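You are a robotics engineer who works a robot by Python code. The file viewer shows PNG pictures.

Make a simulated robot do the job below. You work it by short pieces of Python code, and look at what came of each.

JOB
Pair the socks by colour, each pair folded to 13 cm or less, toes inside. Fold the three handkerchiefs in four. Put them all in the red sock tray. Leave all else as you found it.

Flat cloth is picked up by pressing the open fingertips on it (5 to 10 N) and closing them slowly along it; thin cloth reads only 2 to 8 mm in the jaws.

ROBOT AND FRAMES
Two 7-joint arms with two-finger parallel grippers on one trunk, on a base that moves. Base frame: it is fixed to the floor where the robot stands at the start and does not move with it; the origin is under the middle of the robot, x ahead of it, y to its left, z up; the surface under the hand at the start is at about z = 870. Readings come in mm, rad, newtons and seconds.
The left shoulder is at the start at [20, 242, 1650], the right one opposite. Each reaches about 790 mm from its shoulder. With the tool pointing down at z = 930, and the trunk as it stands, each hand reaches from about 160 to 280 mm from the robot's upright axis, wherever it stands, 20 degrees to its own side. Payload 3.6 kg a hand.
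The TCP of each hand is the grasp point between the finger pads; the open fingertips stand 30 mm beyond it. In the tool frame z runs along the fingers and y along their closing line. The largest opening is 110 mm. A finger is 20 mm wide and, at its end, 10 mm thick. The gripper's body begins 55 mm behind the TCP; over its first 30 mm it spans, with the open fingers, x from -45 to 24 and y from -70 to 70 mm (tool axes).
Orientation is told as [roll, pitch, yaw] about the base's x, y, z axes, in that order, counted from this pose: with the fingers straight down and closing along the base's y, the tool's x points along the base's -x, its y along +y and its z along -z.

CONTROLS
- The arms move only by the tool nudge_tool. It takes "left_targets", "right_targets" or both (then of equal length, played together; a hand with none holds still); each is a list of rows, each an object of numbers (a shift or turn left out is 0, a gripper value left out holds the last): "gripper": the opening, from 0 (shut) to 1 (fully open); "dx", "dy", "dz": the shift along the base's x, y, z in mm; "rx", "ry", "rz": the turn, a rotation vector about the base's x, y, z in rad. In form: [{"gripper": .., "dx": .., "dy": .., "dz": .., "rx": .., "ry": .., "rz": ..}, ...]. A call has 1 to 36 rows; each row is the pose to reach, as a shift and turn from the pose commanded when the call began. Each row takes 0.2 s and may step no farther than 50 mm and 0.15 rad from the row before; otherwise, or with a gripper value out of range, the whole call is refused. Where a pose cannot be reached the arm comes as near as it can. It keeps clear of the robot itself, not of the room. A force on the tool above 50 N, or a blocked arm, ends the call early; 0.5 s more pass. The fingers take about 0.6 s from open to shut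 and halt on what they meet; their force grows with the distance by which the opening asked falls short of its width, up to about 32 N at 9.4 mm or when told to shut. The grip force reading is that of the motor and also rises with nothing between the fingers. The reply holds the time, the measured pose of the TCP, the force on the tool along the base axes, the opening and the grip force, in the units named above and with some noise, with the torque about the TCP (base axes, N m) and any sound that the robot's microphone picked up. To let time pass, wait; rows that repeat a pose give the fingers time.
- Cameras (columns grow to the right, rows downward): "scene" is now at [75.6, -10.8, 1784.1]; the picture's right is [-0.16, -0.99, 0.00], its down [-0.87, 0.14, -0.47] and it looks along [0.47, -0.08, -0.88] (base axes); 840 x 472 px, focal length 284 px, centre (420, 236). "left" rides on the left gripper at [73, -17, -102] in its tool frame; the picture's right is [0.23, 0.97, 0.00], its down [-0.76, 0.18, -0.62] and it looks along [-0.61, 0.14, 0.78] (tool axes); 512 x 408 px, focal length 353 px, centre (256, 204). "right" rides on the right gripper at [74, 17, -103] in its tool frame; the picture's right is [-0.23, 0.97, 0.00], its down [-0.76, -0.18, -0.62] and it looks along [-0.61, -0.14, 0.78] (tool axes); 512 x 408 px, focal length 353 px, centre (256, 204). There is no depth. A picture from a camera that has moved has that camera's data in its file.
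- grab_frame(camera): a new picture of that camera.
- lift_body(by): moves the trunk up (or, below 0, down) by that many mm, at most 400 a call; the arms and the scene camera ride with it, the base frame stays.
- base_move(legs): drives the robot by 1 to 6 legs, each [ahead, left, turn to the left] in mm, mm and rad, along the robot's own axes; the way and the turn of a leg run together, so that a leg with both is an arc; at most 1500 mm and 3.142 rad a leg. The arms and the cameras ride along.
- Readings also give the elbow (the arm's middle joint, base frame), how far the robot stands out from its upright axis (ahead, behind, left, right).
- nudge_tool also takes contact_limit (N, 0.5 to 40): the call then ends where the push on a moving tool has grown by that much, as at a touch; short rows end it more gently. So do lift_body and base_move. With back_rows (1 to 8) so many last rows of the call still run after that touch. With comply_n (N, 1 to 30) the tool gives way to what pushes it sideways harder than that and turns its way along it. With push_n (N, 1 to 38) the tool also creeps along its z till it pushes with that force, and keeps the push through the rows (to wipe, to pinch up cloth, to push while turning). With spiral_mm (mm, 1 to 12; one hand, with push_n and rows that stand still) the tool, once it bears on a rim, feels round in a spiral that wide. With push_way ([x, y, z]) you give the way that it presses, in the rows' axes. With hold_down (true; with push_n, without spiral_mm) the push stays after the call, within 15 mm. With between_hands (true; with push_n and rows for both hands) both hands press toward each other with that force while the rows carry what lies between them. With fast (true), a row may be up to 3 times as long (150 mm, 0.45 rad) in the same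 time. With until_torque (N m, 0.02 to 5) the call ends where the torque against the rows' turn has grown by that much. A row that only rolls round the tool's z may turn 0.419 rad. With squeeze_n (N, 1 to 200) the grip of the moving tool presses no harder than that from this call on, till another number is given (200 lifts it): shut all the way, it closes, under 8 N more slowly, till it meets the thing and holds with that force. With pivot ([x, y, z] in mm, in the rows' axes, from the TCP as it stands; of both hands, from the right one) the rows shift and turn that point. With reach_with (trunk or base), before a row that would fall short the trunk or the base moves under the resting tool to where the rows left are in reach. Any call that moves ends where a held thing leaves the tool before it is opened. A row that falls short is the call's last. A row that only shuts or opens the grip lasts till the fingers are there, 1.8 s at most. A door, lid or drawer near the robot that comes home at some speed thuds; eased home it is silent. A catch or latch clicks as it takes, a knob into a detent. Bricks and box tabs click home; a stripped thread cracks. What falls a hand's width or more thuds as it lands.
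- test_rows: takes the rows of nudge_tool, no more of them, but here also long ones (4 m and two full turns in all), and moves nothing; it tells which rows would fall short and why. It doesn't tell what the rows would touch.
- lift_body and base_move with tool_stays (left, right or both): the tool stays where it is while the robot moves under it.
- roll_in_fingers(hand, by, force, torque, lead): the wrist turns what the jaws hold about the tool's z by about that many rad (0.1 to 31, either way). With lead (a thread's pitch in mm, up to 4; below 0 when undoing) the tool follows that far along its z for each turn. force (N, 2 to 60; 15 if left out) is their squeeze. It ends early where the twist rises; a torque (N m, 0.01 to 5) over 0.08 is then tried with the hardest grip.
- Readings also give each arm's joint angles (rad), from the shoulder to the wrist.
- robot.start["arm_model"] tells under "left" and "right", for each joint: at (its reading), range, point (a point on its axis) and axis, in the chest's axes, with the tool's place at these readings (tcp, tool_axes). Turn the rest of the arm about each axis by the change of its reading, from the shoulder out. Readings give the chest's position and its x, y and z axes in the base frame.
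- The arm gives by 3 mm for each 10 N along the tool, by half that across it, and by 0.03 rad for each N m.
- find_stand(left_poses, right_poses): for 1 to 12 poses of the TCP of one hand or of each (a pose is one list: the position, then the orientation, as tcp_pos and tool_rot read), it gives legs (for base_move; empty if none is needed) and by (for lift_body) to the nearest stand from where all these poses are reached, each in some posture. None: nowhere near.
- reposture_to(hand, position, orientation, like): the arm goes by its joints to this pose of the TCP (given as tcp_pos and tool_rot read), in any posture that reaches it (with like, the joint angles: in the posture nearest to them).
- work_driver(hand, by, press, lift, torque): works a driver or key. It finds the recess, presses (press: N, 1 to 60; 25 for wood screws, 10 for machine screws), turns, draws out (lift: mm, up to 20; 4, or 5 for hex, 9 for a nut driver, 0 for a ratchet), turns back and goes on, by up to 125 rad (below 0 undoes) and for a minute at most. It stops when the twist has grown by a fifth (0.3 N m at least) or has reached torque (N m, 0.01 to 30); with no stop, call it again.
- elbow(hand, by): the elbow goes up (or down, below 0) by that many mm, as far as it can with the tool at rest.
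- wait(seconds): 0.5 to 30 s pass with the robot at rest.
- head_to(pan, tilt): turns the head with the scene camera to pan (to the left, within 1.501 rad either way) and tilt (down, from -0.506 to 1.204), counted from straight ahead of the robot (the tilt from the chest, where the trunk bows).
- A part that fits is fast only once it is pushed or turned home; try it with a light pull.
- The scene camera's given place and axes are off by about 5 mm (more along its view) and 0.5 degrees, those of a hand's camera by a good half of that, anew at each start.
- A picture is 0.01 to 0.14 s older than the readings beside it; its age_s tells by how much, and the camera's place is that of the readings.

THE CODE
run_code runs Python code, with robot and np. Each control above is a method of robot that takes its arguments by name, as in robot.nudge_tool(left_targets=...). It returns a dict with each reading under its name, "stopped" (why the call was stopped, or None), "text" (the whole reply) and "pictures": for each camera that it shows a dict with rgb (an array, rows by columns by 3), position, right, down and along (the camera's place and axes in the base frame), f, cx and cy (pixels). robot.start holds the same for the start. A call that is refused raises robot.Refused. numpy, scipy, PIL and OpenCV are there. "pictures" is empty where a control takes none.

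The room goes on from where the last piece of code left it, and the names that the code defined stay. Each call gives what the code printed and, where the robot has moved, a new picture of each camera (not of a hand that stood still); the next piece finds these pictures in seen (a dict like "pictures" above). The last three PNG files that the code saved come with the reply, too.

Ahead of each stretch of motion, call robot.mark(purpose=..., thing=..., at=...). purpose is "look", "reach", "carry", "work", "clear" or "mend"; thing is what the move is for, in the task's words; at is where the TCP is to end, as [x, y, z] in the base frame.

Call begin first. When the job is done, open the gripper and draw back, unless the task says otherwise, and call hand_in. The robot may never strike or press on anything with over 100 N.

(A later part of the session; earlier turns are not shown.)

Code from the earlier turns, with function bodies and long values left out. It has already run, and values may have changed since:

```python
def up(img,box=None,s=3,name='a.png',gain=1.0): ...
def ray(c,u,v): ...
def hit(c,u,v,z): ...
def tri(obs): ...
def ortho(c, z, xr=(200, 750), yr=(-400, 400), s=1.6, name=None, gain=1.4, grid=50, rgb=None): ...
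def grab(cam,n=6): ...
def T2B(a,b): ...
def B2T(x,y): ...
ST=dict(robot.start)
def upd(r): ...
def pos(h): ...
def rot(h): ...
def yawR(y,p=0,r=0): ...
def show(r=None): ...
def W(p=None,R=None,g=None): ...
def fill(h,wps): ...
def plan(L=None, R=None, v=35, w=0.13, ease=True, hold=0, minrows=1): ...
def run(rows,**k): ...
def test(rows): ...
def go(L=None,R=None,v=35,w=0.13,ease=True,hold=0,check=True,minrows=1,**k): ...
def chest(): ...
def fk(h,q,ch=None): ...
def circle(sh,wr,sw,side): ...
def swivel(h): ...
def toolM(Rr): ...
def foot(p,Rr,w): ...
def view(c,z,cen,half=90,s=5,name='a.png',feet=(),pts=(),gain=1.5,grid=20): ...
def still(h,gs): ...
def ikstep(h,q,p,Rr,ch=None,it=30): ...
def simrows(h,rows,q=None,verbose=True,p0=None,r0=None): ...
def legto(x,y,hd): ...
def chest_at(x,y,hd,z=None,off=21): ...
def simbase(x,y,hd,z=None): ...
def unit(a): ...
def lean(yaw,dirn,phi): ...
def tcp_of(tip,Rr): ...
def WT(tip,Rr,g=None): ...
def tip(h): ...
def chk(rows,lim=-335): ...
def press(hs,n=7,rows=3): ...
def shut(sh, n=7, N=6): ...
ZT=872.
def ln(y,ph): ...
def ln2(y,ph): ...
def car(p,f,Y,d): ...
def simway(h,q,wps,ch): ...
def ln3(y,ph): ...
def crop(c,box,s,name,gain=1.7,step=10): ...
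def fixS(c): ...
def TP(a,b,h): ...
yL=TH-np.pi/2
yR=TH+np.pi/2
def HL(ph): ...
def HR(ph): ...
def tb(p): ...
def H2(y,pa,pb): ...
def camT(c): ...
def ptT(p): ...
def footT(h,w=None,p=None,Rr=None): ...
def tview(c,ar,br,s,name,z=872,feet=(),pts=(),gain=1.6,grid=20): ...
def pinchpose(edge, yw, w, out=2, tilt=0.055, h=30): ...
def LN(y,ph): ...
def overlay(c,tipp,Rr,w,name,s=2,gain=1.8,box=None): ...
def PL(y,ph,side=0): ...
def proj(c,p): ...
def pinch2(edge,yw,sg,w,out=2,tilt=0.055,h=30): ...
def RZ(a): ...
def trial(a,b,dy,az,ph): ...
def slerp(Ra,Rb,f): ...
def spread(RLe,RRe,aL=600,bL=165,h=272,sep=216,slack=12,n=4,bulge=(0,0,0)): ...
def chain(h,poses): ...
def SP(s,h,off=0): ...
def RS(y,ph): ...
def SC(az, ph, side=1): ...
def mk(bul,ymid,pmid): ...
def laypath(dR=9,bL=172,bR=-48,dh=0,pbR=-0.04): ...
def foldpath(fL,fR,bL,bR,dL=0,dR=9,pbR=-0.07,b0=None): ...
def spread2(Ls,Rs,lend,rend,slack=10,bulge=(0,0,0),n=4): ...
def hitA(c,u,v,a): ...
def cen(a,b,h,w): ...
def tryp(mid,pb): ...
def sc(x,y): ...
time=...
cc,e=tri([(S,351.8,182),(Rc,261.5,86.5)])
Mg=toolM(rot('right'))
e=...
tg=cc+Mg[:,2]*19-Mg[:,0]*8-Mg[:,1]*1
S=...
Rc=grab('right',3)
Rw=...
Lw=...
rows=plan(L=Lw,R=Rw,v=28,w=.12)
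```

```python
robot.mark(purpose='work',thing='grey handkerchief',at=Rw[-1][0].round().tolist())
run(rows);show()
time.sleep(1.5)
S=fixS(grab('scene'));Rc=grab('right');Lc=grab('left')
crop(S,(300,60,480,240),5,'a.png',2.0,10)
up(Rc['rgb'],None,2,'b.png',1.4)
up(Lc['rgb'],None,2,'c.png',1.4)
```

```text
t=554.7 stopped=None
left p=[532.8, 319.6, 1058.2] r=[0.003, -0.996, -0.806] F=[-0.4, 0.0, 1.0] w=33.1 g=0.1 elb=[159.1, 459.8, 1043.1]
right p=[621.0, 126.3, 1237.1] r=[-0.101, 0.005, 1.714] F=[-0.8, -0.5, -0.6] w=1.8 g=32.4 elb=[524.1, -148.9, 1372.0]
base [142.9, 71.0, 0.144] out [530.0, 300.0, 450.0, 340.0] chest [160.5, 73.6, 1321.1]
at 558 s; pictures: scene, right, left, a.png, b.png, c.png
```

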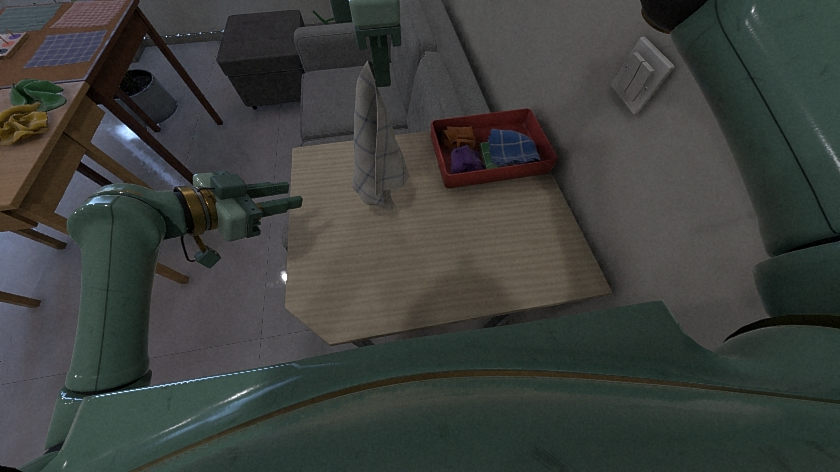

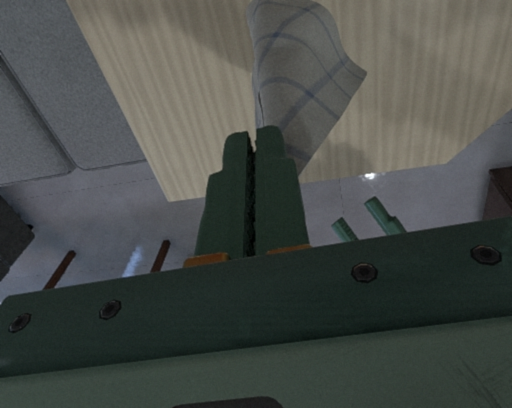

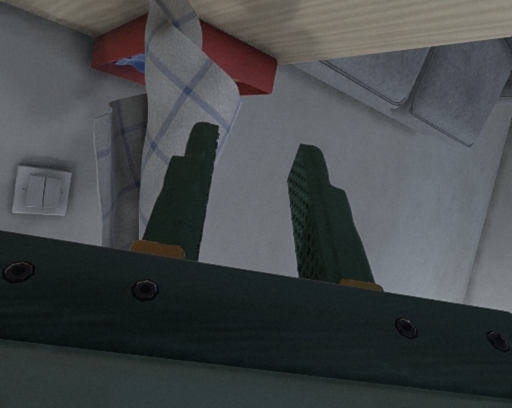

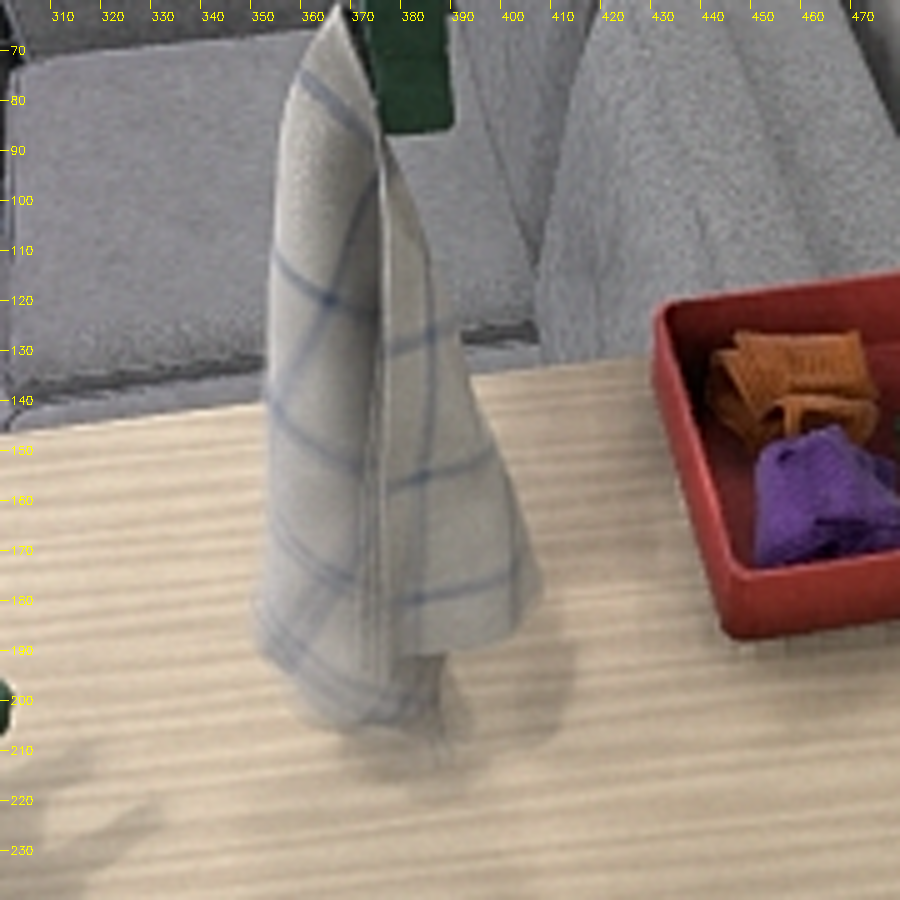

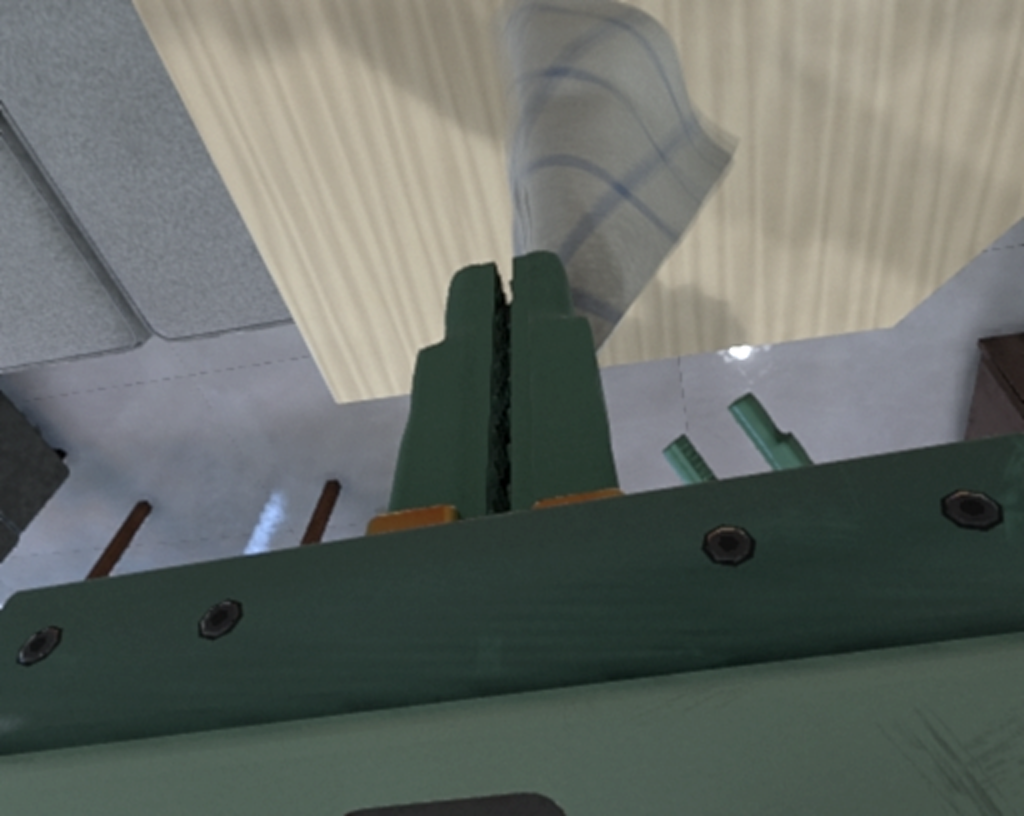

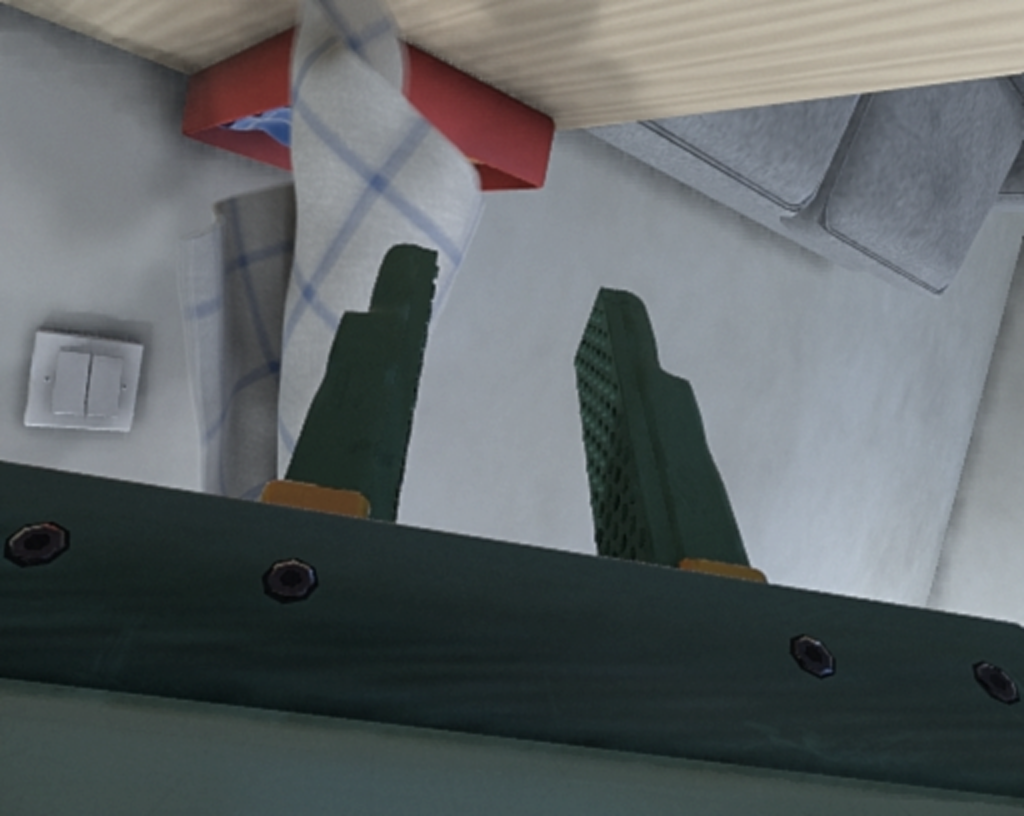

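```python
time.sleep(1.5)
S=fixS(grab('scene',5));Rc=grab('right',3);Lc=grab('left',3)
crop(S,(340,50,420,220),6,'a.png',2.0,10)
crop(Rc,(230,0,400,200),5,'b.png',1.8,10)
crop(Lc,(70,0,270,260),4,'c.png',1.6,10)
```

```text
at 561 s; pictures: a.png, b.png, c.png
```

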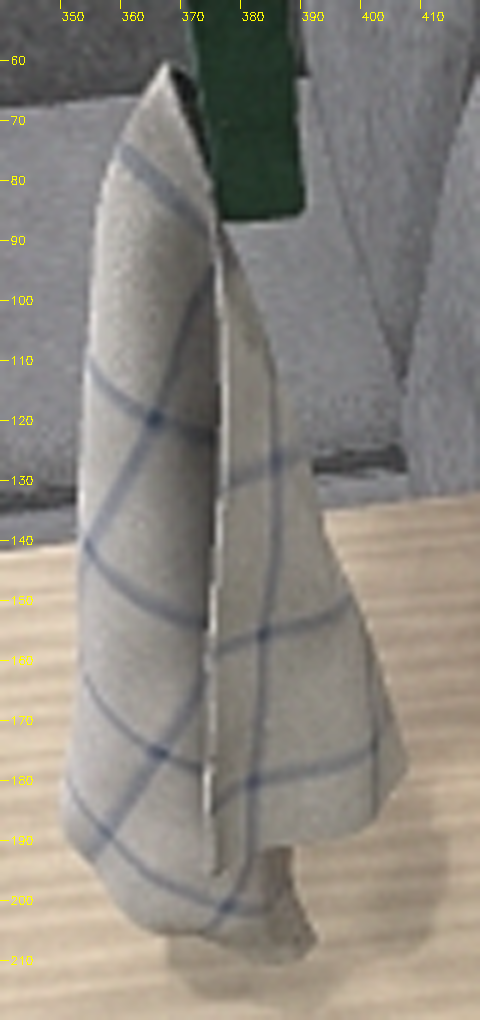

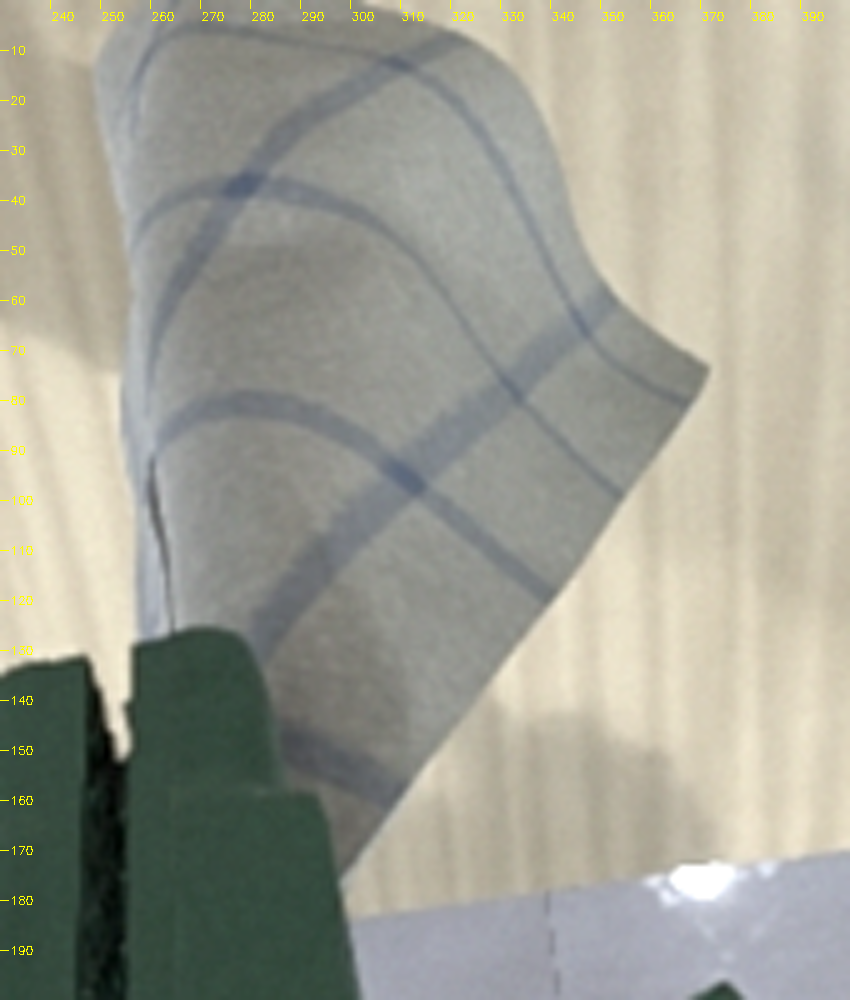

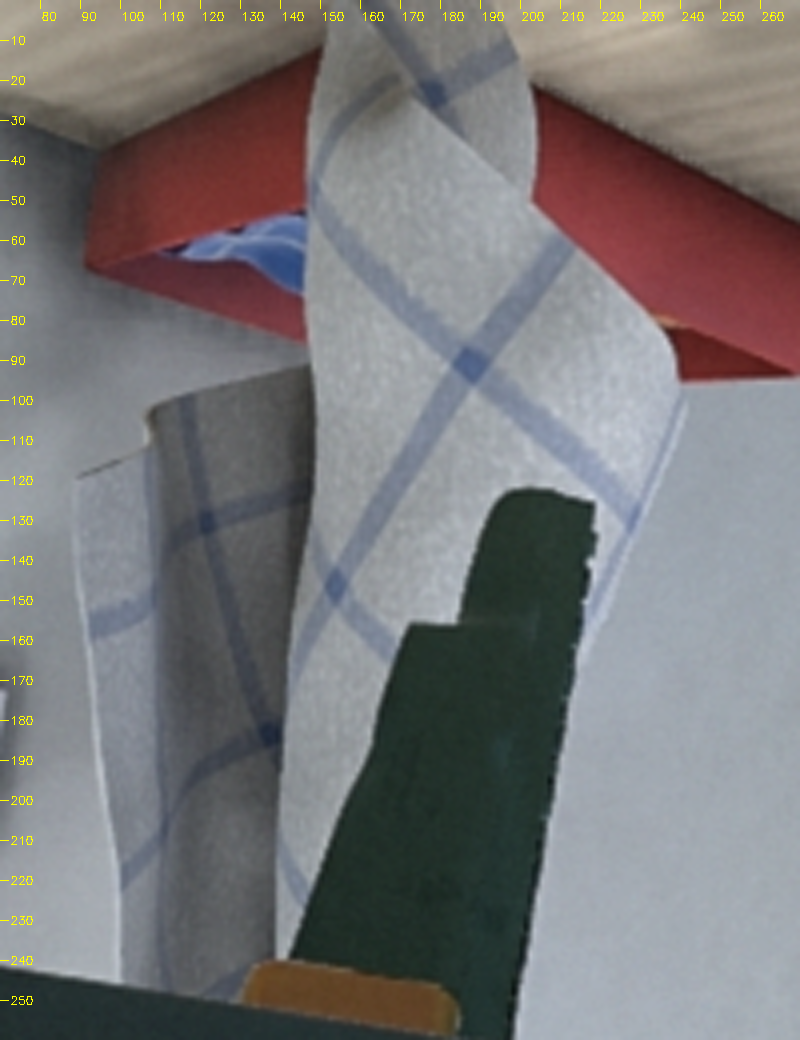

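```python
cc,e=tri([(S,375.5,195.5),(Rc,371.5,73.3),(Lc,88.5,119.5)]);print(tb(cc),e)
for ob in [[(S,381.5,179.8),(Rc,346.5,65),(Lc,109,149)],[(Rc,351.5,59.5),(Lc,106,112)],[(S,375,185),(Rc,367,80.5),(Lc,92,157.5)],[(S,384,155.5),(Rc,332,77)],[(S,402.5,174),(Rc,309,12.5),(Lc,121.5,130.5)],[(Rc,354,99),(Lc,100,221)]]:
    p,e=tri(ob);print(tb(p),e,(p-cc).round(),round(np.arctan2(*(p-cc)[1::-1]),2))
print(tb(tip('right')),tb(tip('left')))
```

```text
[565.  70. 166.] [np.float64(1.7), np.float64(1.9), np.float64(0.5)]
[586.  55. 182.] [np.float64(1.4), np.float64(1.0), np.float64(0.6)] [ 23. -12.  17.] -0.49
[579.  61. 157.] [np.float64(0.8), np.float64(0.8)] [15. -7. -9.] -0.44
[571.  67. 190.] [np.float64(2.0), np.float64(1.4), np.float64(0.9)] [ 7. -2. 24.] -0.34
[598.  44. 228.] [np.float64(1.7), np.float64(1.7)] [ 37. -21.  62.] -0.51
[608.  15. 165.] [np.float64(2.3), np.float64(2.0), np.float64(0.5)] [ 51. -48.  -1.] -0.75
[586.  60. 237.] [np.float64(0.1), np.float64(0.1)] [23. -7. 71.] -0.31
[636.  30. 335.] [590. 214. 170.]
at 561 s; pictures: none, as the robot has not moved
```

```python
Rg=PL(-.5,1.2);Mg=toolM(Rg)
tg=cc+Mg[:,2]*19-Mg[:,0]*7
Lw=[WT(TP(550,160,180),PL(-.7,1.12),34),WT(tg-Mg[:,2]*55,Rg,34),WT(tg,Rg,34)]
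chain('left',Lw)
rows=plan(L=Lw,v=28,w=.12);print(len(rows['left_targets']),test(rows))
print(robot.start['arm_model']['left']['range'])
```

```text
left [532. 180. 193.] [-0.12  0.27 -0.06  2.34  1.25 -1.36 -0.15] 0.0 elb [168. 371. 146.]
left [518. 106. 196.] [-0.27 -0.09 -0.27  2.4   0.71 -1.2  -0.2 ] 0.0 elb [117. 255. 146.]
left [559.  75. 176.] [-0.16 -0.16 -0.3   2.21  0.64 -1.12 -0.24] 0.0 elb [152. 233. 143.]
9 every row is in reach
[[-1.15192, 2.96706], [-0.40143, 2.56563], [-2.56563, 2.56563], [0.03491, 2.51327], [-2.86234, 2.86234], [-2.86234, 2.86234], [-3.00197, 3.00197]]
at 561 s; pictures: scene
```

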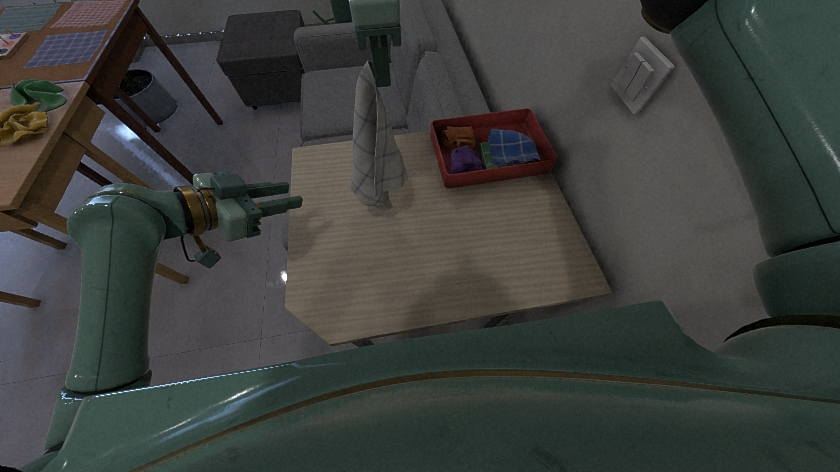

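```python
Lw=[WT(TP(555,160,180),PL(-.7,1.12),34),WT(tg-Mg[:,2]*48,Rg,34)]
robot.mark(purpose='reach',thing='grey handkerchief second corner',at=tcp_of(tg,Rg).round().tolist())
go(L=Lw,v=28,w=.12);show()
S=fixS(grab('scene',4));Rc=grab('right',2);Lc=grab('left',2)
crop(S,(320,150,420,240),8,'a.png',2.0,10)
crop(Rc,(280,0,460,180),5,'b.png',1.8,10)
crop(Lc,(150,20,370,260),4,'c.png',1.6,10)
```

```text
t=562.8 stopped=None
left p=[501.1, 181.4, 1066.0] r=[-0.009, -1.202, -0.496] F=[-0.4, 0.2, 0.7] w=33.1 g=0.1 elb=[85.9, 307.0, 1013.1]
right p=[621.0, 126.3, 1236.9] r=[-0.101, 0.005, 1.723] F=[-0.8, -0.4, -0.8] w=1.8 g=32.2 elb=[523.9, -150.1, 1371.2]
base [142.9, 71.0, 0.144] out [530.0, 300.0, 300.0, 340.0] chest [160.4, 73.8, 1321.6]
at 563 s; pictures: scene, left, a.png, b.png, c.png
```

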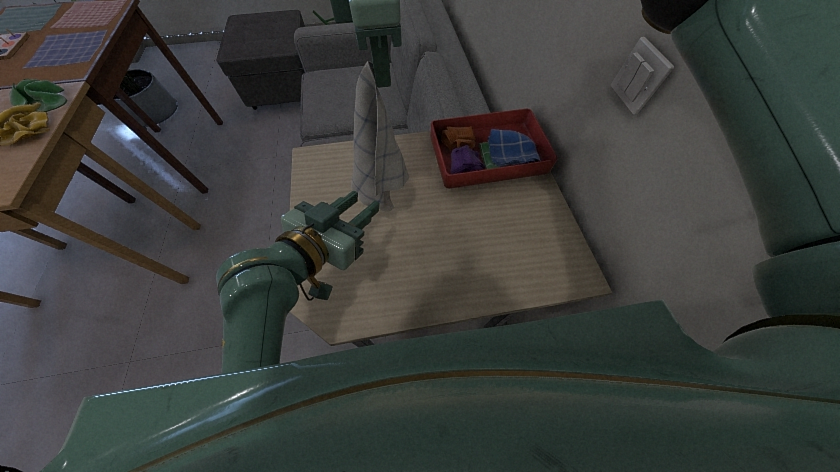

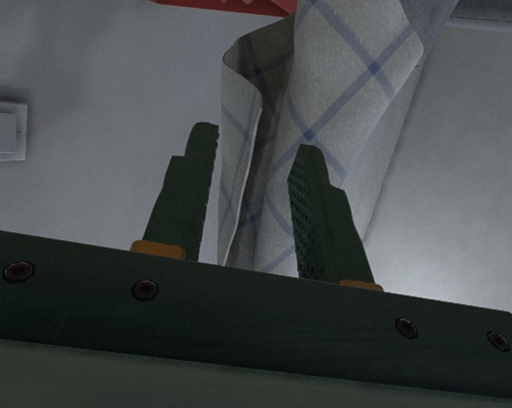

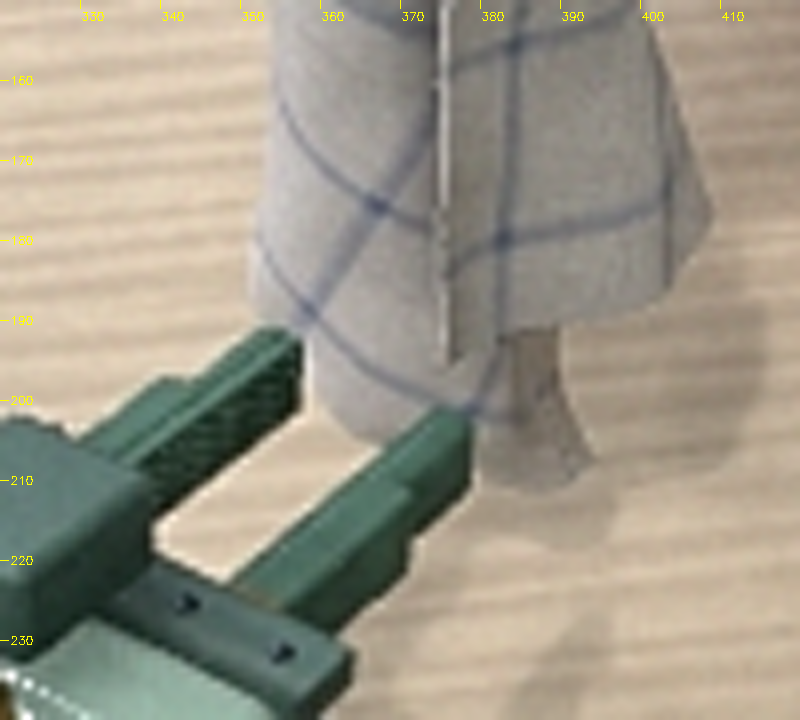

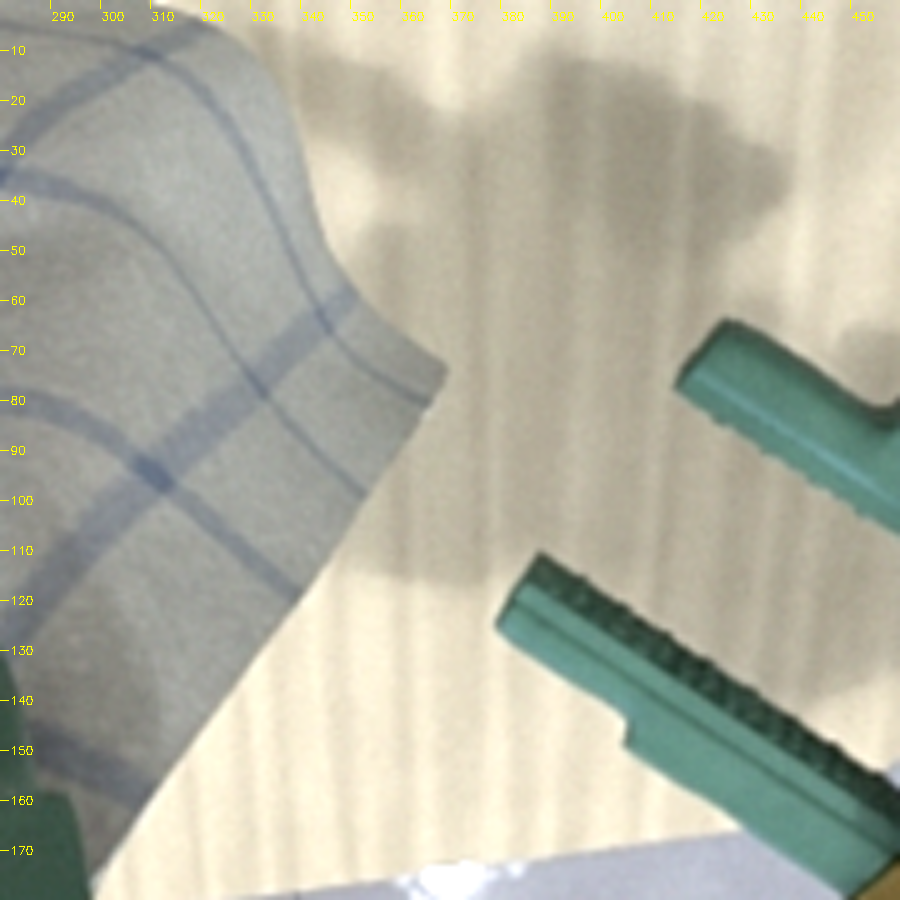

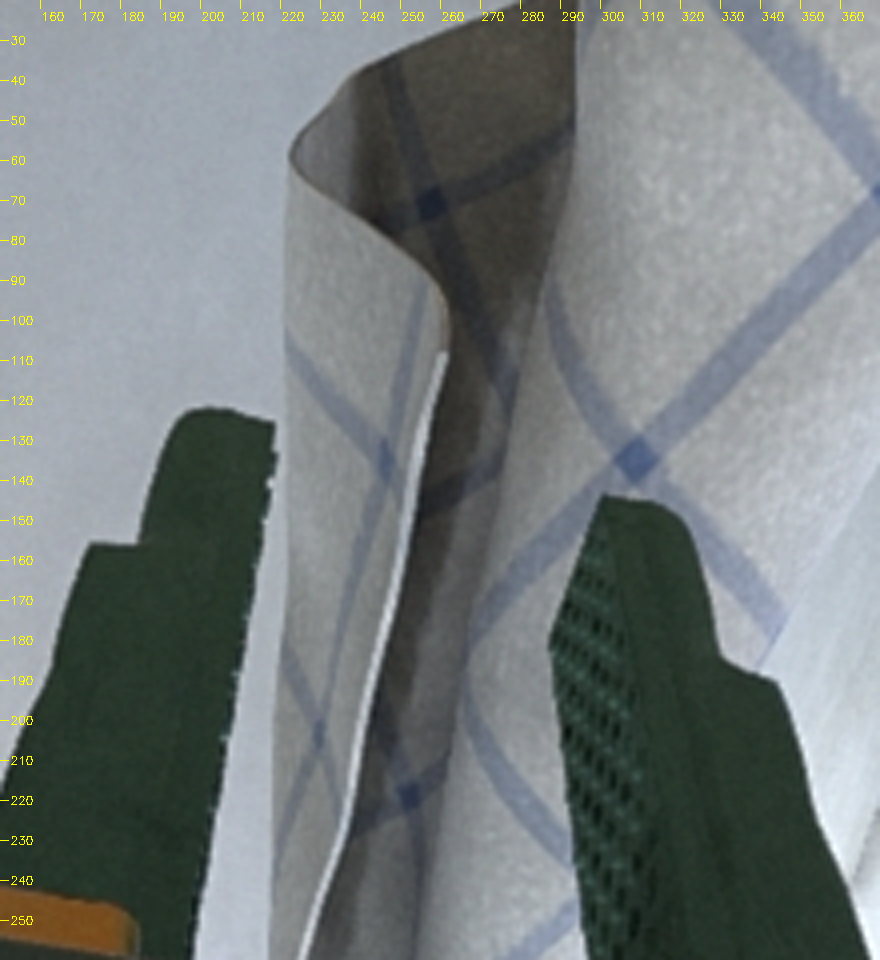

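```python
cc,e=tri([(S,376,195),(Rc,369.5,73.5),(Lc,260.5,107.5)]);print(tb(cc),e)
Mg=toolM(rot('left'));print((cc-tip('left'))@Mg)
tg=cc+Mg[:,2]*19-Mg[:,0]*7
go(L=[WT(tg,rot('left'),34)],v=20)
Lc=grab('left',1);Rc=grab('right',1)
crop(Rc,(280,0,460,180),5,'b.png',1.8,10)
crop(Lc,(150,20,370,280),3.5,'c.png',1.6,10)
print(proj(Lc,cc),proj(Rc,cc))
```

```text
[566.  70. 166.] [np.float64(2.4), np.float64(1.8), np.float64(0.6)]
[ 6.14936911  0.46279167 30.97111386]
[261.32822743 158.77416646] [369.75297611  71.43971455]
at 564 s; pictures: scene, left, b.png, c.png
```

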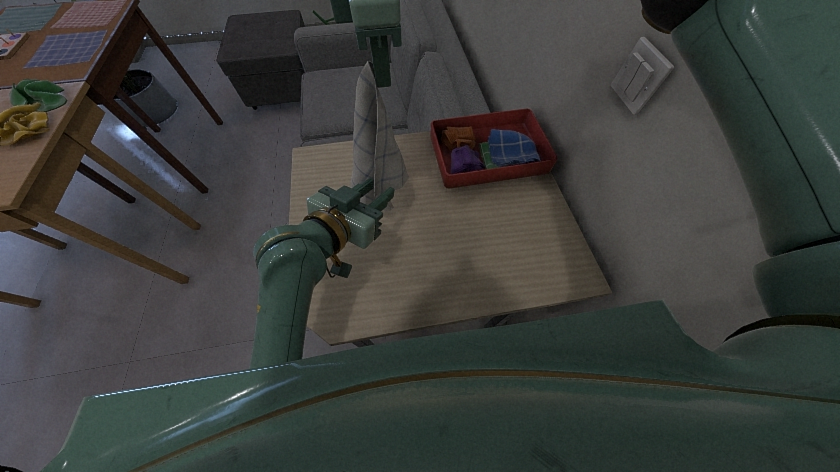

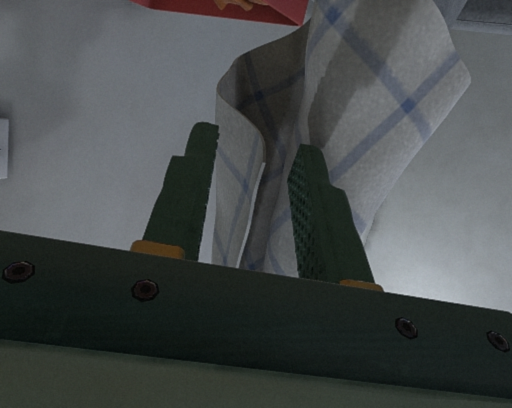

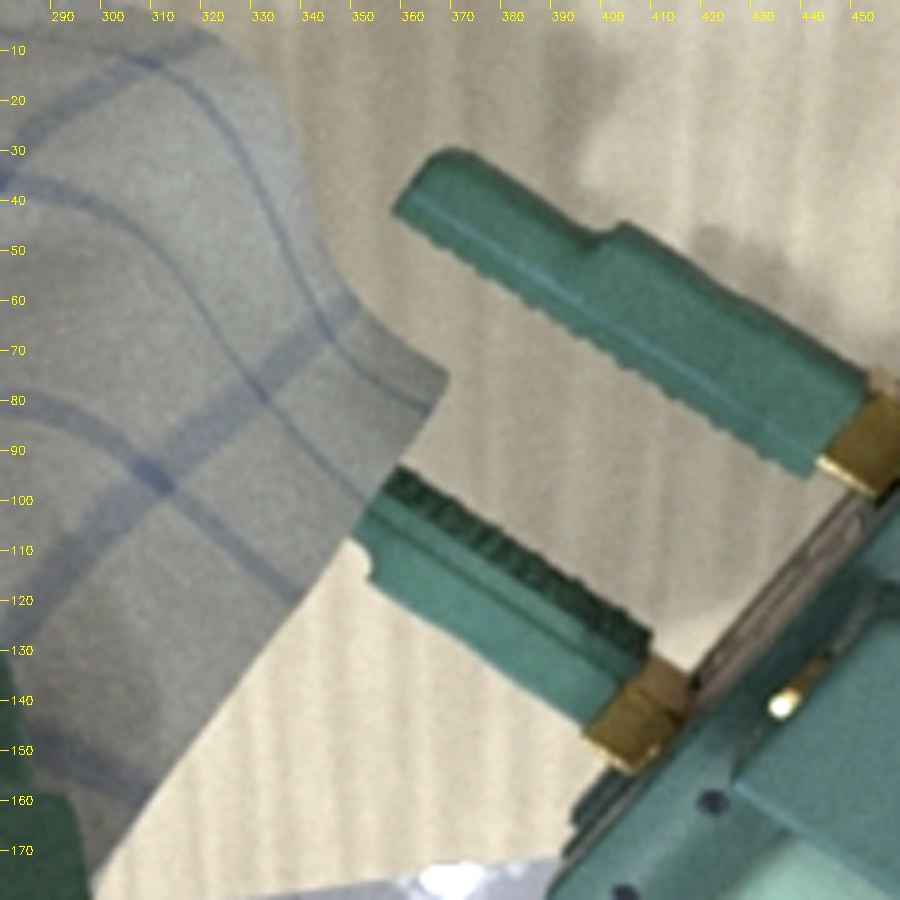

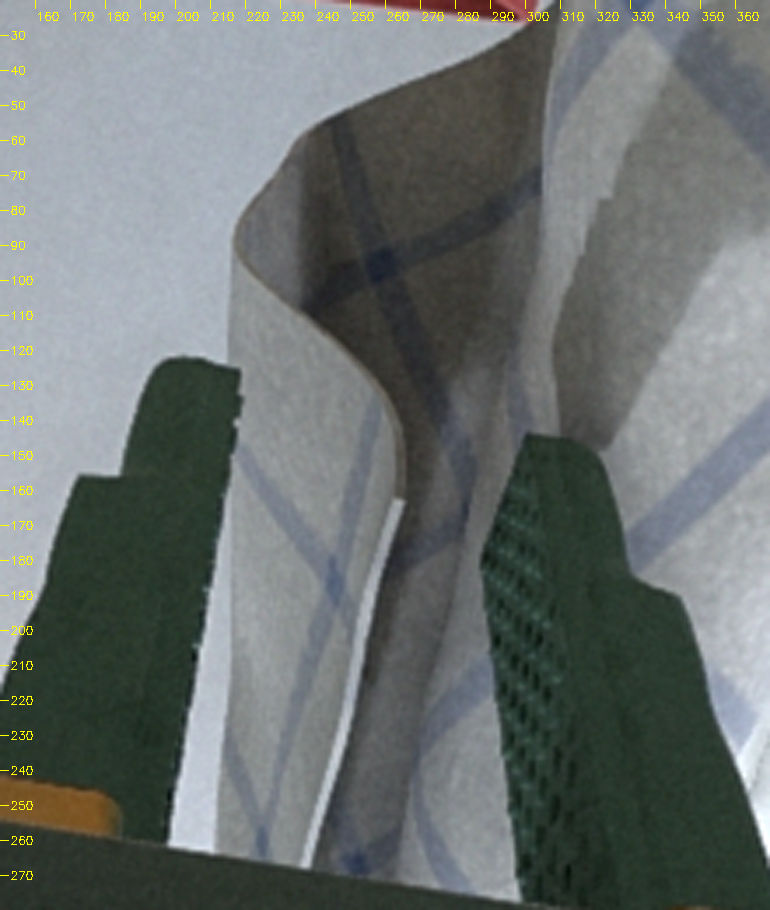

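```python
run({'left_targets':[dict(gripper=0.0)]})
print(ST['left_gripper_width'],ST['left_grasp_force'])
RLe=H2(yL,.1,0);RRe=H2(yR,.1,-.28)
Ls=[slerp(rot('left'),RLe,f) for f in (.25,.5,.75,1)];Rs=[slerp(rot('right'),RRe,f) for f in (0.05,.2,.6,1)]
L,R=spread2(Ls,Rs,TP(598,306,262),TP(598,82,253),slack=6)
chain('left',L);chain('right',R)
for l,r_ in zip(L,R):
    tl=l[0]+toolM(l[1])[:,2]*30;tr=r_[0]+toolM(r_[1])[:,2]*30;v=tr-tl
    print(tb(tl),tb(tr),round(np.linalg.norm(v)),np.round(v/np.linalg.norm(v)@toolM(l[1]),2),np.round(-v/np.linalg.norm(v)@toolM(r_[1]),2))
rows=plan(L=L,R=R,v=28,w=.12);print(len(rows['left_targets']),chk(rows))
```

```text
1.8 32.2
left [559. 151. 179.] [ 0.06  0.22 -0.26  2.28  1.01 -1.57  0.04] 0.0 elb [221. 352. 143.]
left [565. 220. 200.] [ 0.31  0.5  -0.25  2.24  1.47 -1.98  0.19] 0.0 elb [288. 432. 187.]
left [578. 273. 239.] [ 0.66  0.73 -0.44  2.12  1.92 -2.29  0.31] 0.0 elb [351. 488. 267.]
left [595. 306. 292.] [ 1.14  0.82 -0.82  1.94  2.34 -2.58  0.4 ] 0.0 elb [402. 503. 359.]
right [623.  43. 344.] [ 1.74  0.17 -1.46  1.45  2.29 -2.11  0.43] 0.0 elb [ 498. -219.  489.]
right [614.  58. 324.] [ 1.72  0.12 -1.5   1.45  2.26 -2.1   0.47] 0.0 elb [ 499. -203.  482.]
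right [604.  74. 303.] [ 1.73  0.01 -1.58  1.39  2.29 -2.14  0.52] 0.0 elb [ 499. -170.  482.]
right [595.  90. 282.] [ 1.73 -0.1  -1.66  1.3   2.32 -2.19  0.56] 0.0 elb [ 494. -135.  479.]
[577. 134. 161.] [626.  43. 315.] 185 [-1.   -0.01 -0.07] [-0.51  0.35  0.79]
[578. 207. 176.] [617.  56. 294.] 196 [-1.   -0.06 -0.06] [-0.8   0.26  0.54]
[585. 266. 211.] [607.  69. 274.] 208 [-1.   -0.06 -0.02] [-0.98  0.12  0.13]
[598. 306. 262.] [598.  82. 253.] 224 [-1.   -0.    0.04] [-0.95 -0.03 -0.31]
right pred elbow end [ 509.  -58. 1352.] min b -227 max err 0.0 q [ 1.73 -0.1  -1.66  1.3   2.32 -2.19  0.56]
14 True
at 565 s; pictures: scene, left
```

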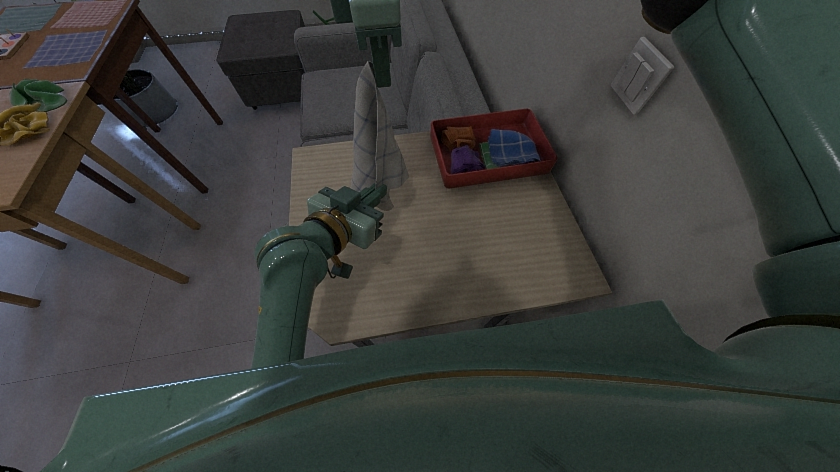

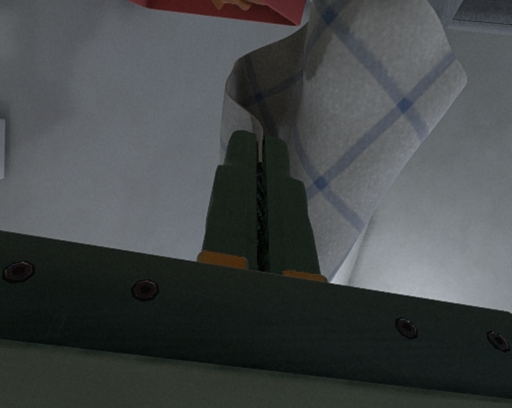

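```python
robot.mark(purpose='work',thing='grey handkerchief',at=L[-1][0].round().tolist())
run(rows);show()
time.sleep(1.5)
S=fixS(grab('scene',4));Rc=grab('right',2);Lc=grab('left',2)
crop(S,(180,60,420,260),4.2,'a.png',2.0,10)
up(Rc['rgb'],None,2,'b.png',1.5)
up(Lc['rgb'],None,2,'c.png',1.5)
```

```text
t=568.1 stopped=None
left p=[541.6, 393.5, 1163.2] r=[0.097, 0.004, -1.421] F=[0.0, -0.1, 0.4] w=1.8 g=31.7 elb=[319.9, 562.0, 1238.0]
right p=[574.8, 180.0, 1153.7] r=[-0.1, 0.281, 1.716] F=[-0.8, -0.2, 0.0] w=1.8 g=31.7 elb=[509.0, -57.0, 1352.9]
base [142.9, 71.0, 0.144] out [500.0, 300.0, 540.0, 300.0] chest [160.7, 73.6, 1321.0]
at 570 s; pictures: scene, right, left, a.png, b.png, c.png
```

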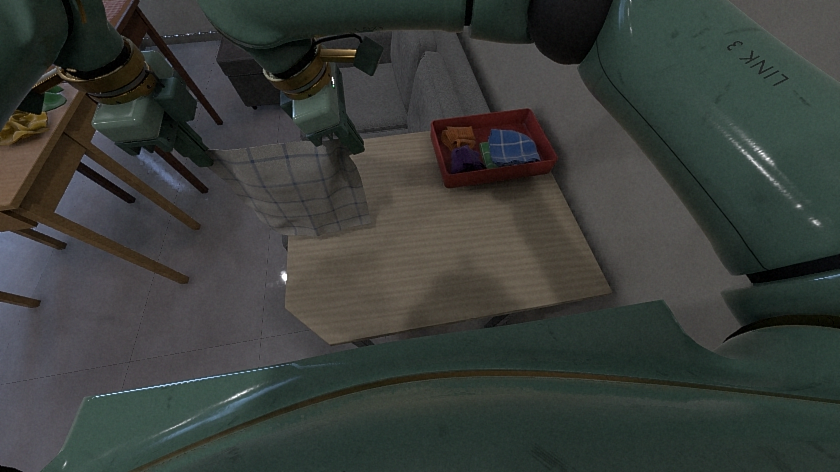

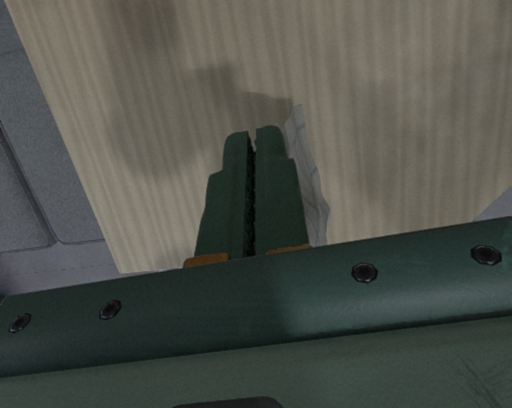

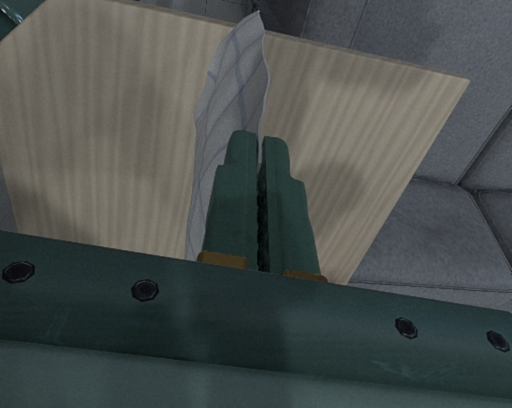

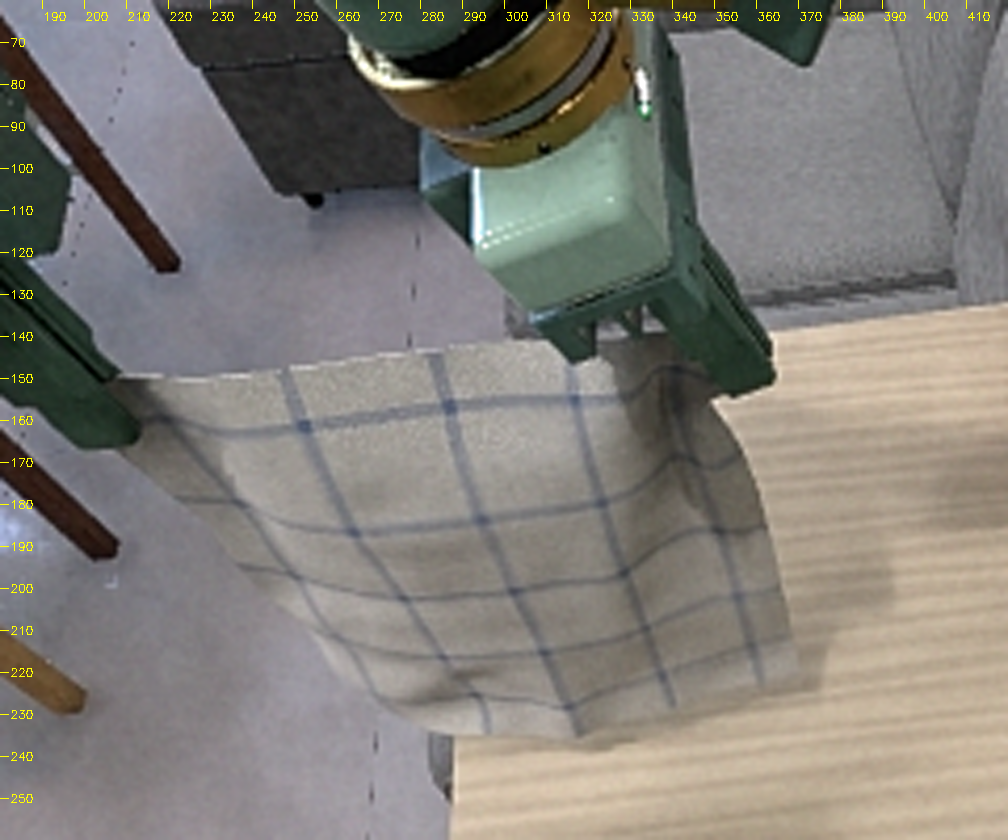

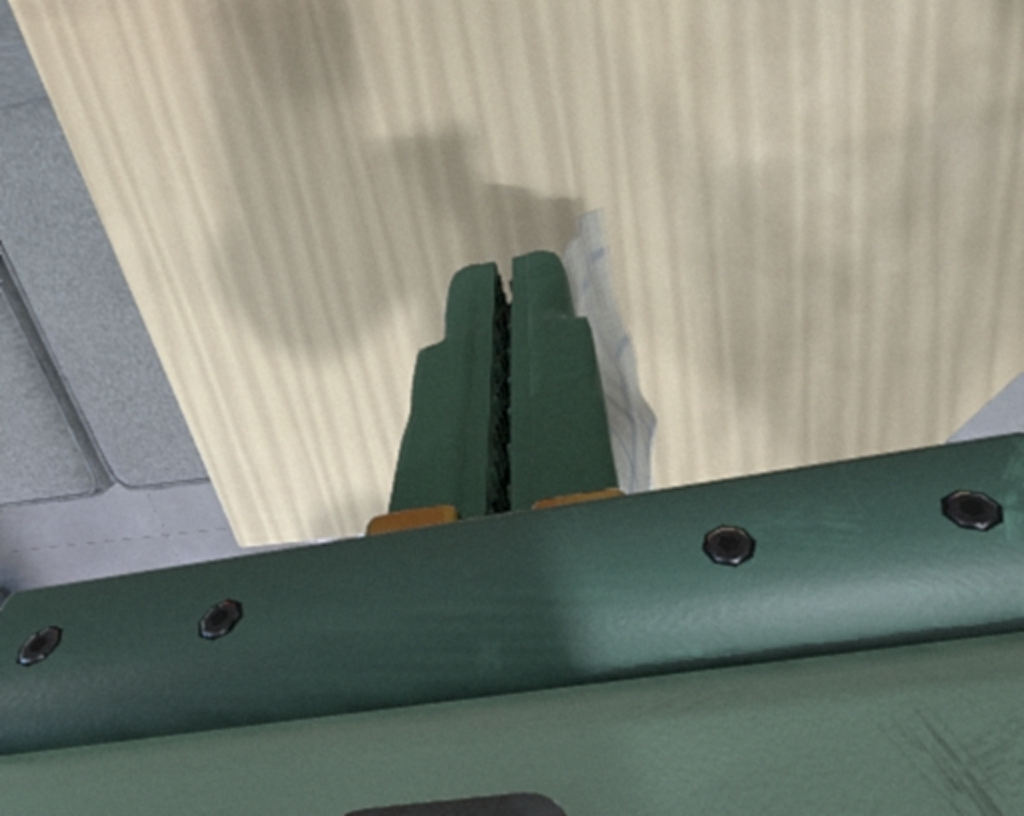

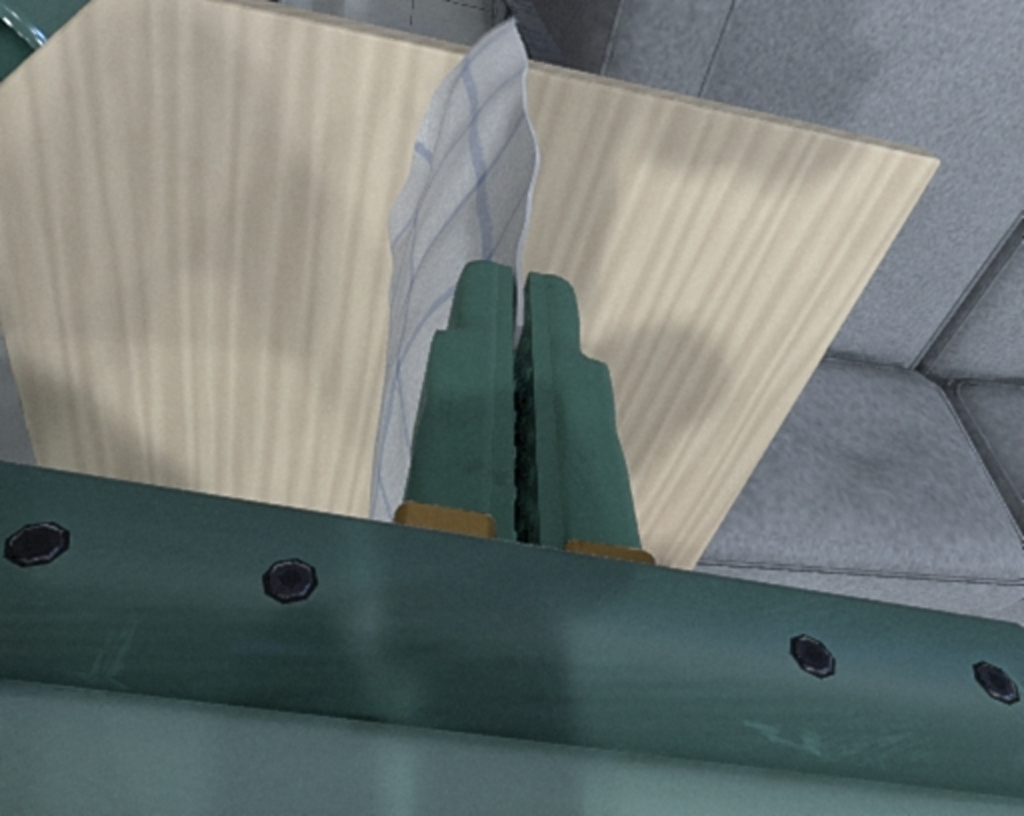

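```python
S=fixS(grab('scene',8));Rc=grab('right',2);Lc=grab('left',2)
def s2(x,y): return (180+x/4.2-.5,60+y/4.2-.5)
for n,uv in [('top1',(125,376)),('top2',(285,368)),('top3',(435,352)),('top4',(570,342)),('x11',(165,418)),('x12',(303,426)),('x13',(450,408)),('x14',(575,398)),('x15',(672,370)),('BR',(797,672)),('B5',(762,687)),('B3',(578,737)),('Rmid',(765,528))]:
    print(n,tb(hitA(S,*s2(*uv),596)))
p,e=tri([(S,*s2(797,672)),(Rc,301,104)]);print('BR',tb(p),e)
crop(S,(240,190,380,250),7,'a.png',2.2,10)
print(proj(S,hit(Lc,257,9,ZT+40)),tb(hit(Lc,257,9,ZT+40)))
```

```text
top1 [596. 288. 284.]
top2 [596. 237. 279.]
top3 [596. 187. 279.]
top4 [596. 141. 276.]
x11 [596. 287. 264.]
x12 [596. 245. 252.]
x13 [596. 192. 252.]
x14 [596. 147. 250.]
x15 [596. 109. 258.]
BR [596.  97.  40.]
B5 [596. 117.  30.]
B3 [596. 223.   6.]
Rmid [596.  92. 161.]
BR [589.  95.  51.] [np.float64(0.4), np.float64(0.4)]
[266.14288688 226.11999205] [617. 324.  40.]
at 571 s; pictures: a.png
```

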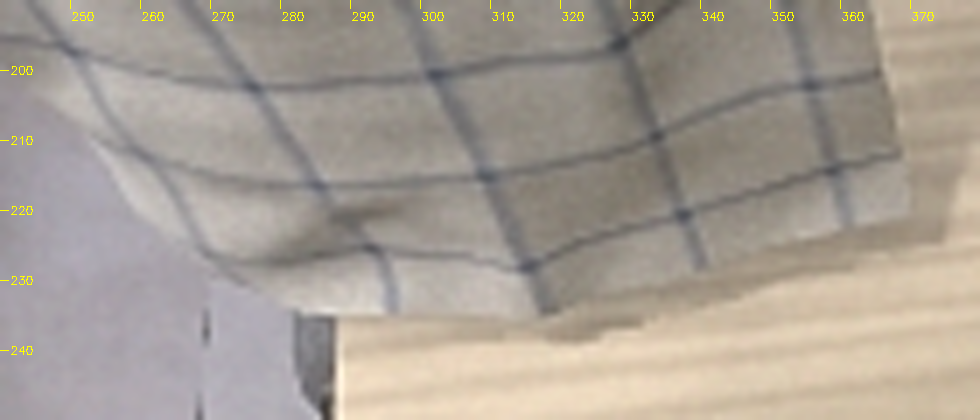

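```python
L,R=laypath(dR=-9,bL=302,bR=76,pbR=-.28)
rows=plan(L=L,R=R,v=18,w=.1);print(len(rows['left_targets']))
if chk(rows):
    robot.mark(purpose='work',thing='grey handkerchief',at=L[-1][0].round().tolist())
    run(rows);show()
    S=fixS(grab('scene',6));Rc=grab('right',2);Lc=grab('left',2)
    tview(S,(420,680),(20,380),2.8,'a.png',gain=2.0)
    up(Rc['rgb'],None,2,'b.png',1.5)
    up(Lc['rgb'],None,2,'c.png',1.5)
```

```text
15
right pred elbow end [ 505.  -57. 1264.] min b -148 max err 0.0 q [ 1.47 -0.11 -1.9   1.74  1.95 -1.95  0.95]
t=574.3 stopped=None
left p=[400.0, 368.0, 1006.2] r=[0.136, -0.005, -1.421] F=[0.0, 0.1, 0.6] w=1.8 g=32.6 elb=[187.2, 584.1, 1164.9]
right p=[437.4, 152.9, 998.3] r=[-0.135, 0.276, 1.728] F=[-0.8, -0.3, -0.3] w=1.8 g=31.9 elb=[504.9, -58.9, 1262.9]
base [142.9, 71.0, 0.144] out [410.0, 300.0, 570.0, 300.0] chest [160.2, 74.1, 1321.9]
at 575 s; pictures: scene, right, left, a.png, b.png, c.png
```

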